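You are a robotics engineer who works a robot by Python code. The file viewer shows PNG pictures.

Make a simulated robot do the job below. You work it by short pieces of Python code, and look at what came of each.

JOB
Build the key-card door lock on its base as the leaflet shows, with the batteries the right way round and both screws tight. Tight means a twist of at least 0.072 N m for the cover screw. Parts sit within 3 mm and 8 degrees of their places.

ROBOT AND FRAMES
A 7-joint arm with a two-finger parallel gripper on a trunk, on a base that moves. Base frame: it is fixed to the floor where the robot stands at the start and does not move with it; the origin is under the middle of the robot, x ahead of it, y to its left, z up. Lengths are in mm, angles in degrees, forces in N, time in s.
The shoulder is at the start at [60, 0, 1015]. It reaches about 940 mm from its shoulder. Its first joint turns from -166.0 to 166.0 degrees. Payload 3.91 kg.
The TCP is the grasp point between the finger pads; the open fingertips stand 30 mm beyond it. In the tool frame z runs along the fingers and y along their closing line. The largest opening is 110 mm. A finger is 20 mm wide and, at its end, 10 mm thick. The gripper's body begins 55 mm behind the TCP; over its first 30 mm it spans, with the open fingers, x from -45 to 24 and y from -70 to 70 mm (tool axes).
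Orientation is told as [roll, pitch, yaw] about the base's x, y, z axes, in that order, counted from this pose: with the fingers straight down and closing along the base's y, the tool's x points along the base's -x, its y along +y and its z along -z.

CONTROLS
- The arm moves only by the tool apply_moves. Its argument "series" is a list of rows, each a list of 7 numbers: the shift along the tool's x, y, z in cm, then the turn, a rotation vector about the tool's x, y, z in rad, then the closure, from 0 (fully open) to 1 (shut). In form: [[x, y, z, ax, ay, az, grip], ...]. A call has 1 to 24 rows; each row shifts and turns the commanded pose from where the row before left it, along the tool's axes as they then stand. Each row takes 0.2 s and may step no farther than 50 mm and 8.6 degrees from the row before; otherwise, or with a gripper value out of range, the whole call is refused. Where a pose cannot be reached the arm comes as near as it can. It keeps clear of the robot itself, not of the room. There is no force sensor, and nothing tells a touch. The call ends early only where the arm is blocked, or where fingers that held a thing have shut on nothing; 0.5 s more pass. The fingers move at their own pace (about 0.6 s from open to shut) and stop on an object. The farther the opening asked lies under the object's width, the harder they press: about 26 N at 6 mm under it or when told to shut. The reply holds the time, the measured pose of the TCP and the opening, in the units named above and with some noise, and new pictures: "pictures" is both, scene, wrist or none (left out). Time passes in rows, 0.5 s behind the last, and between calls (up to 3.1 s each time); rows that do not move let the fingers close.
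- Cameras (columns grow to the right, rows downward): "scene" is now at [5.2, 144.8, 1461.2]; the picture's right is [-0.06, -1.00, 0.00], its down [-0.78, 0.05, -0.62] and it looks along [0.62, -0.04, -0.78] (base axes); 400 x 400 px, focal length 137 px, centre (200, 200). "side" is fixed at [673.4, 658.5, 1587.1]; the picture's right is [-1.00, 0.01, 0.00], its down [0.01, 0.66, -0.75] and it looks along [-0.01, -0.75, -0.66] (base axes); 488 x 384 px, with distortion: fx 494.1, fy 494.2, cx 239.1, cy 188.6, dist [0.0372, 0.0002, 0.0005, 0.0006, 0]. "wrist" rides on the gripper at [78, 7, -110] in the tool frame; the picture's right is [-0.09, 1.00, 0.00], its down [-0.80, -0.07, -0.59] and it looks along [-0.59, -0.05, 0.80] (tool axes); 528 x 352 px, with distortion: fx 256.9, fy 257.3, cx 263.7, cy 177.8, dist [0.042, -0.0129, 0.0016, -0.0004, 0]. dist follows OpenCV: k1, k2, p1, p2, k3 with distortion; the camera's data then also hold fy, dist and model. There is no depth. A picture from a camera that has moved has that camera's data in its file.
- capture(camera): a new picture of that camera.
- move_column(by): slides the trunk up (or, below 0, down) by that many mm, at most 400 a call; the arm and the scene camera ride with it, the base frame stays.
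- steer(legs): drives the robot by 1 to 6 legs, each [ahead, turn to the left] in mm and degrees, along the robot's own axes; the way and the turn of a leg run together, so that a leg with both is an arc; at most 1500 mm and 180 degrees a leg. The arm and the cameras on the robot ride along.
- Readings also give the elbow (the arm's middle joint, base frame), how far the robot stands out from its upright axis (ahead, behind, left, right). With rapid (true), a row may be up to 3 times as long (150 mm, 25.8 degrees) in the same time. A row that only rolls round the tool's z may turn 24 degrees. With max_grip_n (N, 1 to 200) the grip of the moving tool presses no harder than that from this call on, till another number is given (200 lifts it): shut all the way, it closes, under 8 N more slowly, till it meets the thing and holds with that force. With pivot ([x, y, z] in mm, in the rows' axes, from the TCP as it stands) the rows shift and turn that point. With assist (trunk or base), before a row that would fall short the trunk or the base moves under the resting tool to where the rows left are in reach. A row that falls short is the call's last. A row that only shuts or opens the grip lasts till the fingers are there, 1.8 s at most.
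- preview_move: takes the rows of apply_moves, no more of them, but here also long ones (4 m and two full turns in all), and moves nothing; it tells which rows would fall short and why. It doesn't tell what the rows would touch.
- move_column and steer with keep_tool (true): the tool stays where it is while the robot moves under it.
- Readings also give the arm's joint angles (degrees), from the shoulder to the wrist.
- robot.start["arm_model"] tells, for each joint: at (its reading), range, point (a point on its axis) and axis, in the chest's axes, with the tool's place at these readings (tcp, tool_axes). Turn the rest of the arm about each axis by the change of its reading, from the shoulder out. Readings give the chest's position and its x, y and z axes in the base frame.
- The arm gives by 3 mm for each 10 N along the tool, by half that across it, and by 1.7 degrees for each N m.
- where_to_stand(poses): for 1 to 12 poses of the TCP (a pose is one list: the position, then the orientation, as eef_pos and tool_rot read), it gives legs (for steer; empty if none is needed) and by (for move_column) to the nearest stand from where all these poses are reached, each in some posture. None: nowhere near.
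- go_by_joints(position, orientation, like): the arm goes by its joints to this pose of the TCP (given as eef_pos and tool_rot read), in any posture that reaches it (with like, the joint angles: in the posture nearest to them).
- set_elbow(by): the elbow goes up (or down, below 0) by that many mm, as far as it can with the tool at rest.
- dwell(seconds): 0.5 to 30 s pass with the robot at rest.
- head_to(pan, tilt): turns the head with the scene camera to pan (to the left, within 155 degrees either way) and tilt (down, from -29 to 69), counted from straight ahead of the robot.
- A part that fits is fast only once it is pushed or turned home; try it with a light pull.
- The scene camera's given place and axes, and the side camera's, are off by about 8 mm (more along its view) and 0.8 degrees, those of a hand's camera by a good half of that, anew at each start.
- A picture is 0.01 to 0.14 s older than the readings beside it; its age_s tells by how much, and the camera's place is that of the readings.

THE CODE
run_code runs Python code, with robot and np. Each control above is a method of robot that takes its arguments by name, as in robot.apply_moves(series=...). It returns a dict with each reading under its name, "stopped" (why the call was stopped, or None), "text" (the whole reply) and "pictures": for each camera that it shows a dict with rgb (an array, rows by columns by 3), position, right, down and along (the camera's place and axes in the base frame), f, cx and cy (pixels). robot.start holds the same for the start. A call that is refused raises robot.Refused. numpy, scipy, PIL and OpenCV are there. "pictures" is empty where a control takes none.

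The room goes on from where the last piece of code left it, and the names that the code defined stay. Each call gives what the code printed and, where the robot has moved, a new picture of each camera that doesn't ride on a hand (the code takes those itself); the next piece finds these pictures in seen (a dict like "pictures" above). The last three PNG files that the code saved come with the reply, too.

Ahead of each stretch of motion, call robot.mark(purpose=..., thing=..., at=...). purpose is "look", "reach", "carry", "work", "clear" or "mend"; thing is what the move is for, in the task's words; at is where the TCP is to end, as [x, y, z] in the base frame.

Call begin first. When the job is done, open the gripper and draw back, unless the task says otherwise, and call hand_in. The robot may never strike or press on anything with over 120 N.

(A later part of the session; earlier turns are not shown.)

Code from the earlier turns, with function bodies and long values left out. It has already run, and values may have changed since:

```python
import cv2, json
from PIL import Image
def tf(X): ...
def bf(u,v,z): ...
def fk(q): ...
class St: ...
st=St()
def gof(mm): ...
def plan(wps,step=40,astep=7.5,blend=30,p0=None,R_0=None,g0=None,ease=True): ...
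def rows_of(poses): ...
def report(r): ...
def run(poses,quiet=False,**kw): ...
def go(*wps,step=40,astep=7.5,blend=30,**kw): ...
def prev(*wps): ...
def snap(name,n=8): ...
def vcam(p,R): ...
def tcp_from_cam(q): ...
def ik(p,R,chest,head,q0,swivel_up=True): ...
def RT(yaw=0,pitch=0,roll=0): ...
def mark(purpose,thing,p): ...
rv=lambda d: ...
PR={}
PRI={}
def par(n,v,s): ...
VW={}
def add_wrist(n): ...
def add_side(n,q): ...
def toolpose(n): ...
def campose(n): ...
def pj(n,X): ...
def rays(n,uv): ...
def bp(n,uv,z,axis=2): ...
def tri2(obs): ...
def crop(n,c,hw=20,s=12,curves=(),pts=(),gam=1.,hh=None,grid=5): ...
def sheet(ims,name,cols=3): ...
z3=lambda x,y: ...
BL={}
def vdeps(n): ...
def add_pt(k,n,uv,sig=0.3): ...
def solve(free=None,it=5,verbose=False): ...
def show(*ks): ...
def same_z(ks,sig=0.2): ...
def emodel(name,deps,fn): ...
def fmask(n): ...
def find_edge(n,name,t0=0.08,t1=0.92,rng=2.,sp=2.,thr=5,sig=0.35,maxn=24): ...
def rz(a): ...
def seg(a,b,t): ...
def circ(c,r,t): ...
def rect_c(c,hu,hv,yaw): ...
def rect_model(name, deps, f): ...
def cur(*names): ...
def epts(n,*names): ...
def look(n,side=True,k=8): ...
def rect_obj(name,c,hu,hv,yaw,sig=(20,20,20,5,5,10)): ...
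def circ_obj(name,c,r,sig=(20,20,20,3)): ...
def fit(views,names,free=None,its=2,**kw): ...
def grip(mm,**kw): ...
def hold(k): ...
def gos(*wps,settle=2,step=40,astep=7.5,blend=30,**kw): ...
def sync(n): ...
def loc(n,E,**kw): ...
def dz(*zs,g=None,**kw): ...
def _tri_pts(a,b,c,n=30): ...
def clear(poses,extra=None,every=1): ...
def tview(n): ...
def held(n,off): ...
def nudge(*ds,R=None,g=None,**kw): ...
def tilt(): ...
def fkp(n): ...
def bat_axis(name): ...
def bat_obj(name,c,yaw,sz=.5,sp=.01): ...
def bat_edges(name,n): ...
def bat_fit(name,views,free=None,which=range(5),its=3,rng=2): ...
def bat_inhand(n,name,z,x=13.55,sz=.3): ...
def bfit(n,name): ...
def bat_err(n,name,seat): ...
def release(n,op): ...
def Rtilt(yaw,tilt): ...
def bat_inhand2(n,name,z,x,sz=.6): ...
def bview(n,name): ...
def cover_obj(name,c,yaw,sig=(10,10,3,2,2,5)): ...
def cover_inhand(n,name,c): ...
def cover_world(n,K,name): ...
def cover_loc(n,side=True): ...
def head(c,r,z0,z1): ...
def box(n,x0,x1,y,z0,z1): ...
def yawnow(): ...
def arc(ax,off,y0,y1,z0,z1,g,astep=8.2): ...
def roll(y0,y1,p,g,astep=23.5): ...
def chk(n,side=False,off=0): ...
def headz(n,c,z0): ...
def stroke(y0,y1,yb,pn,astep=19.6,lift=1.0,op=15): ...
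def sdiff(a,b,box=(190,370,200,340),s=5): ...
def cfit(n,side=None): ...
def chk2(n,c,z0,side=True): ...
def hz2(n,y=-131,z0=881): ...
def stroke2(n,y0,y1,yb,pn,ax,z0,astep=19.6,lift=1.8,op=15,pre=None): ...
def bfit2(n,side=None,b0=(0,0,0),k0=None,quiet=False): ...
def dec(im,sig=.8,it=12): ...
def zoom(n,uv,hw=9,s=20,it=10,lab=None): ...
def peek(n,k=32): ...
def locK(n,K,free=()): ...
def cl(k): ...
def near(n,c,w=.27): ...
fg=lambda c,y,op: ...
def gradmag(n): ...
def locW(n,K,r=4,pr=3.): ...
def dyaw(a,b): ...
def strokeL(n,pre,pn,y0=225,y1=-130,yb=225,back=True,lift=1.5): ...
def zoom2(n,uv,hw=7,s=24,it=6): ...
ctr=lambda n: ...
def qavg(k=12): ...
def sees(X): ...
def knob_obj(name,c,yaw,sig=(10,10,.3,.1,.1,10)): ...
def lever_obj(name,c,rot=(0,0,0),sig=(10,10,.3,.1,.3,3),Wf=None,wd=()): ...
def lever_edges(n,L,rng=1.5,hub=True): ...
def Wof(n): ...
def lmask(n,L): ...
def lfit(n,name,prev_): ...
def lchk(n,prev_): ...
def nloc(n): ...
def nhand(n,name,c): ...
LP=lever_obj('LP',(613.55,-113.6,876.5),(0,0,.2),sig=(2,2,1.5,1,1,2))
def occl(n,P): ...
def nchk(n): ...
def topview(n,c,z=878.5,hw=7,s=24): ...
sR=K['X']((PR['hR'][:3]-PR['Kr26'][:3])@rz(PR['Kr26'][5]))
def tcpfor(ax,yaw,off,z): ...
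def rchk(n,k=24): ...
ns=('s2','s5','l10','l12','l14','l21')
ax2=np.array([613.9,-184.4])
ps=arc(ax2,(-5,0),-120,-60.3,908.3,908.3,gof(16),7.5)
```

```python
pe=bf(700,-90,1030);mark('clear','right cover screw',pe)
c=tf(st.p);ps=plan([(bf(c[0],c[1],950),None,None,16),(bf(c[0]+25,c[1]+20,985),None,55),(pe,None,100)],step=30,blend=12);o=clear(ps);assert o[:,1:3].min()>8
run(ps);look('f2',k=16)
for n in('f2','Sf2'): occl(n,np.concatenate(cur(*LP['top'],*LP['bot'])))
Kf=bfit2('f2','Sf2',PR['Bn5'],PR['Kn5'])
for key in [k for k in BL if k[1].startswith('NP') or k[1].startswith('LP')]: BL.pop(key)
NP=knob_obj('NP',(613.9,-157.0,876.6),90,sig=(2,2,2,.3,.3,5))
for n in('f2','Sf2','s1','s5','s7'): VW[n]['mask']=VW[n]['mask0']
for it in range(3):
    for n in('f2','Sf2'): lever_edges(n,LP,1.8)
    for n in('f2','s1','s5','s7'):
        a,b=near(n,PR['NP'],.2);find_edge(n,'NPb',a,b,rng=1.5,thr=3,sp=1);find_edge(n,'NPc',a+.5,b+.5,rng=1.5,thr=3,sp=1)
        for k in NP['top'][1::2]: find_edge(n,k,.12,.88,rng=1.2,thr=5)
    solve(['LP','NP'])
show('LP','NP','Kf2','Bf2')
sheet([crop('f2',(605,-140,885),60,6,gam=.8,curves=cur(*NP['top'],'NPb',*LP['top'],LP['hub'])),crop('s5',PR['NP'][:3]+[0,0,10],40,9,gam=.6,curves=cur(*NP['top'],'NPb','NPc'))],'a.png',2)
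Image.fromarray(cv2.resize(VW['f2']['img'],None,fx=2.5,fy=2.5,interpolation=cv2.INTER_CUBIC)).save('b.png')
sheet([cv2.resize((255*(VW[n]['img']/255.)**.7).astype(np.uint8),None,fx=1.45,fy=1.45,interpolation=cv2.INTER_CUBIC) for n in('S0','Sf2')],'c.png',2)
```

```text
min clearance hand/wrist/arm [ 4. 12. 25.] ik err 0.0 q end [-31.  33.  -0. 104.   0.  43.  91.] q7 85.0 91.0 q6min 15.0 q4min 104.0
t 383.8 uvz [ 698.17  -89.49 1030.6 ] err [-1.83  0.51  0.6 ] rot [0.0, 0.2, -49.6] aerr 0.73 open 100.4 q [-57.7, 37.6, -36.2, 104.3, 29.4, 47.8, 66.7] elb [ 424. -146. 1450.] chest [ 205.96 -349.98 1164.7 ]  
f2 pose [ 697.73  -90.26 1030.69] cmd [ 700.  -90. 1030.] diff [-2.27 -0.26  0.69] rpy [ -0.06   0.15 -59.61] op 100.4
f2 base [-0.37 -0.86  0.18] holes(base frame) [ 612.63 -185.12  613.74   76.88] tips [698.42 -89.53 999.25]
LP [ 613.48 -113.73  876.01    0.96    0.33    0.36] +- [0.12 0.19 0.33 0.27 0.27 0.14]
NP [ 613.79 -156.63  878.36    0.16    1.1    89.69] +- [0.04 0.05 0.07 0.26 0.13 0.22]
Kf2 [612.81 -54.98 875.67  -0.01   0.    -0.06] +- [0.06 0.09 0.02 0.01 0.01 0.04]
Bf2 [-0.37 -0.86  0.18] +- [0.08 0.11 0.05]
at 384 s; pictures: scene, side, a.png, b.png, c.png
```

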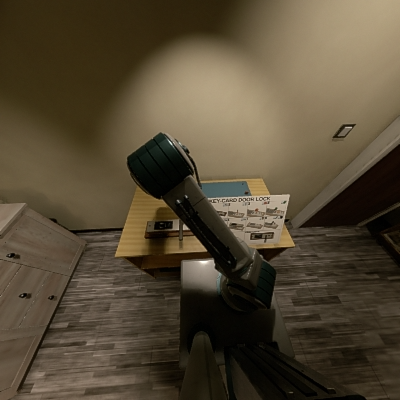

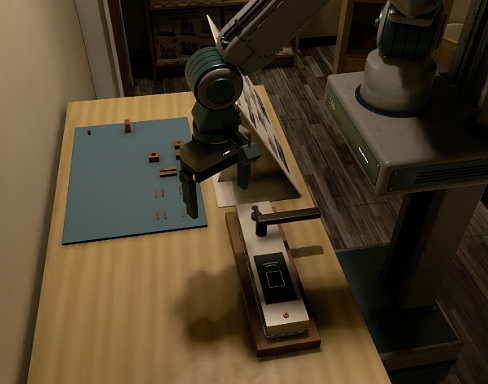

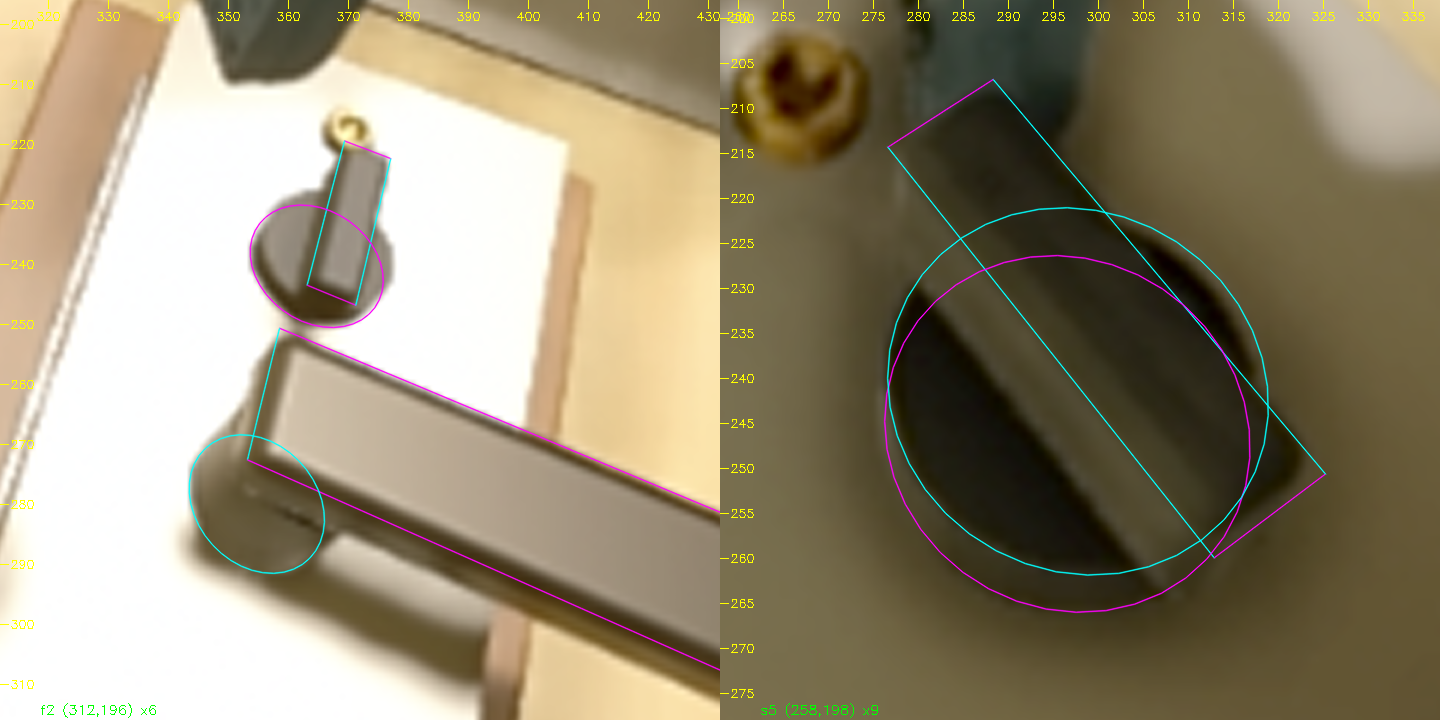

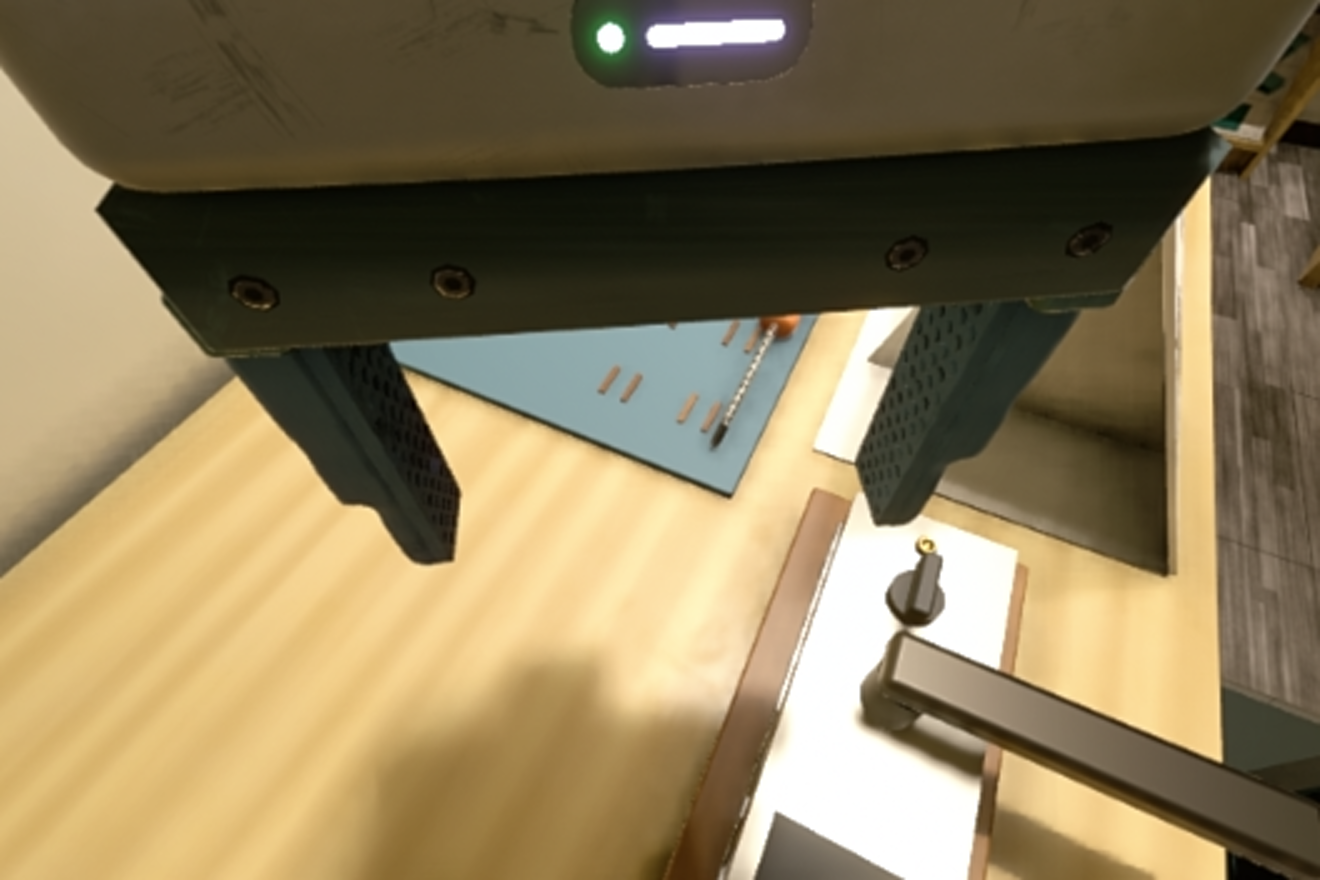

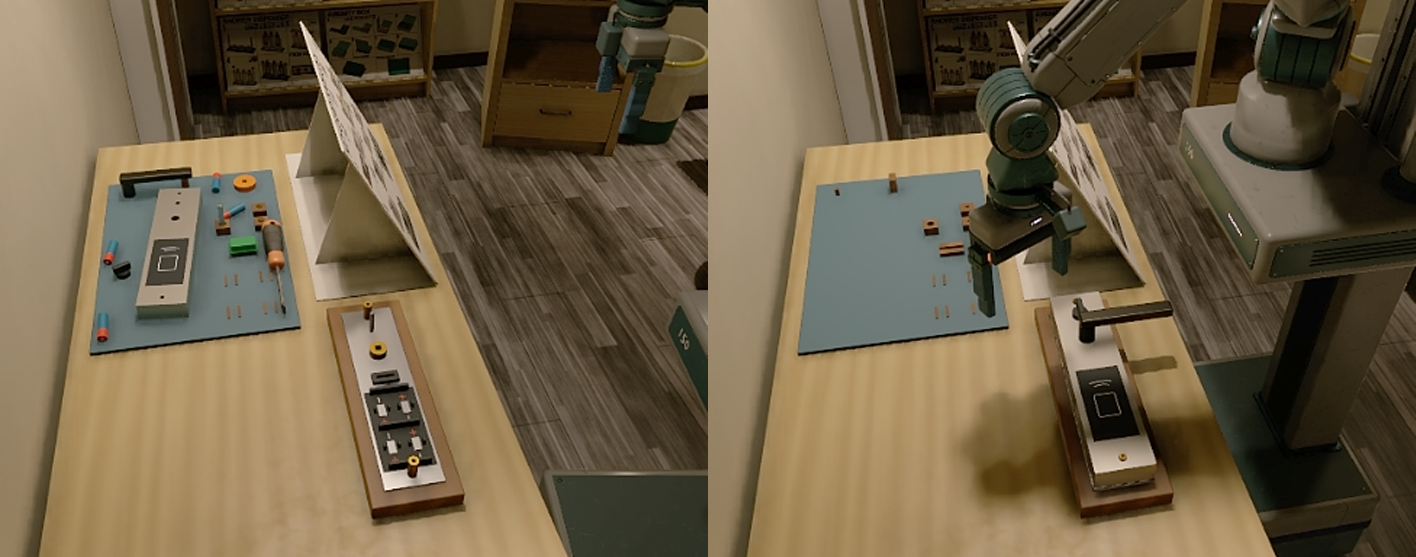

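```python
PRI['NP'][0][2]=877;PRI['NP'][1][3:5]=.05;PRI['N0'][1][2]=.05
for key in [k for k in BL if k[1].startswith('NT') or (k[0]=='e3' and k[1].startswith('N0'))]: BL.pop(key)
vs=('f1','f2','s1','s5','s7','n15')
for it in range(4):
    for n in vs:
        VW[n]['mask']=VW[n]['mask0']
        for key in [k for k in BL if k[0]==n and k[1].startswith('NP')]: BL.pop(key)
        a,b=near(n,PR['NP'],.24);find_edge(n,'NPb',a,b,rng=1.5,thr=3,sp=1,maxn=40)
    solve(['NP','N0','NS'])
show('NP','N0','NS')
sheet([crop(n,PR['NP'][:3]+[0,0,6],30,7,gam=.6,curves=cur('NPb')) for n in vs],'a.png',3)
sheet([crop(n,sR,14,15,gam=.8) for n in('n13','n14','n15')],'b.png',3)
```

```text
NP [ 613.96 -156.42  879.19   -0.      0.     92.59] +- [0.04 0.06 0.15 0.05 0.05 4.39]
N0 [ 968.76 -365.25  825.94    0.08   -0.03   25.38] +- [0.03 0.03 0.05 0.09 0.09 0.15]
NS [14.39  4.02 18.36 11.22  6.9 ] +- [0.05 0.02 0.12 0.02 0.13]
at 384 s; pictures: a.png, b.png
```

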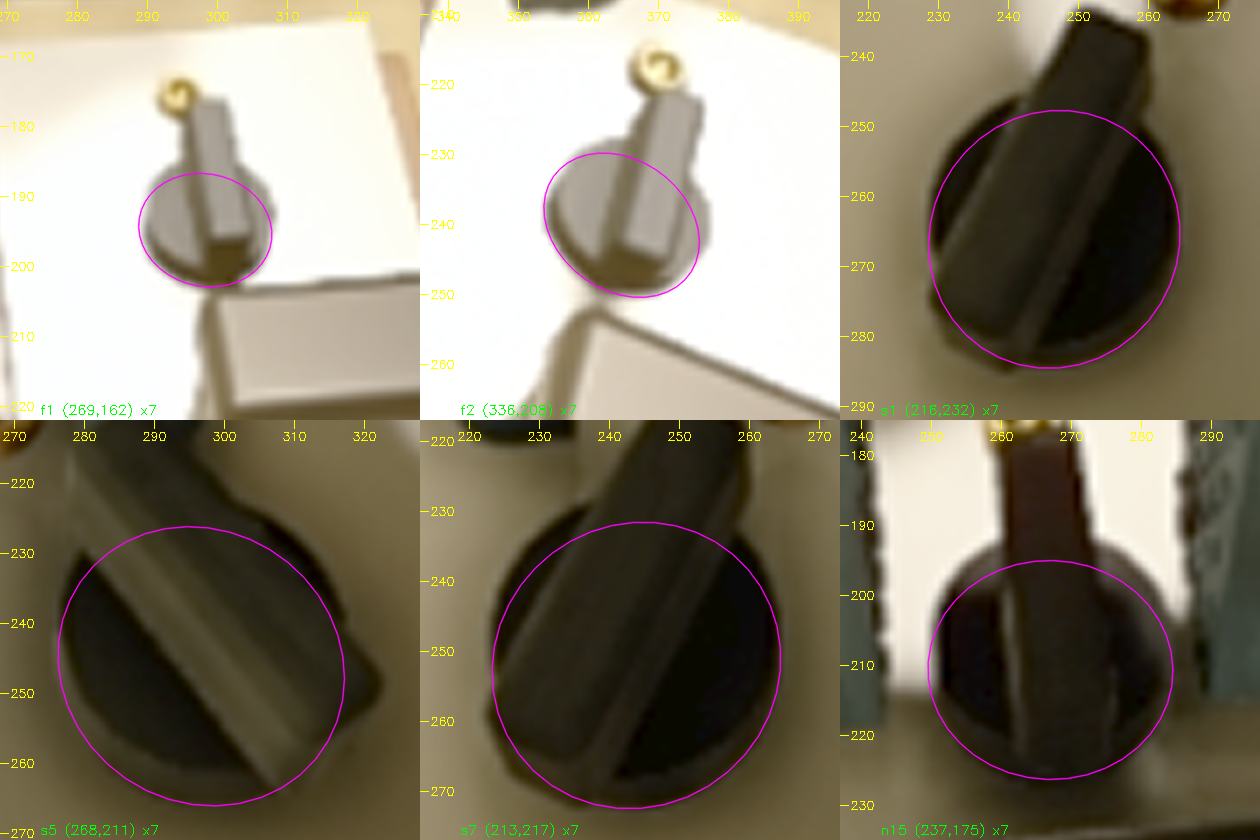

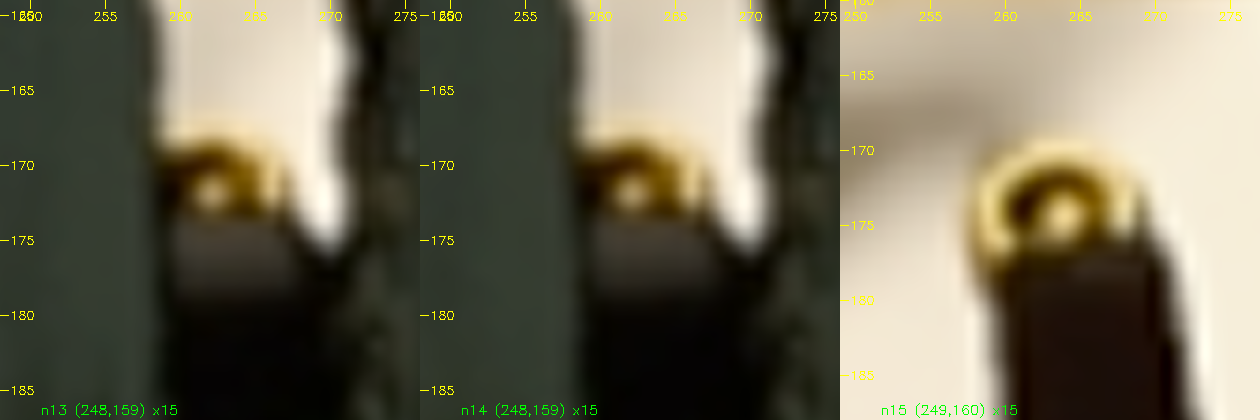

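Request:
hand_in()

```text
Handed in.
```

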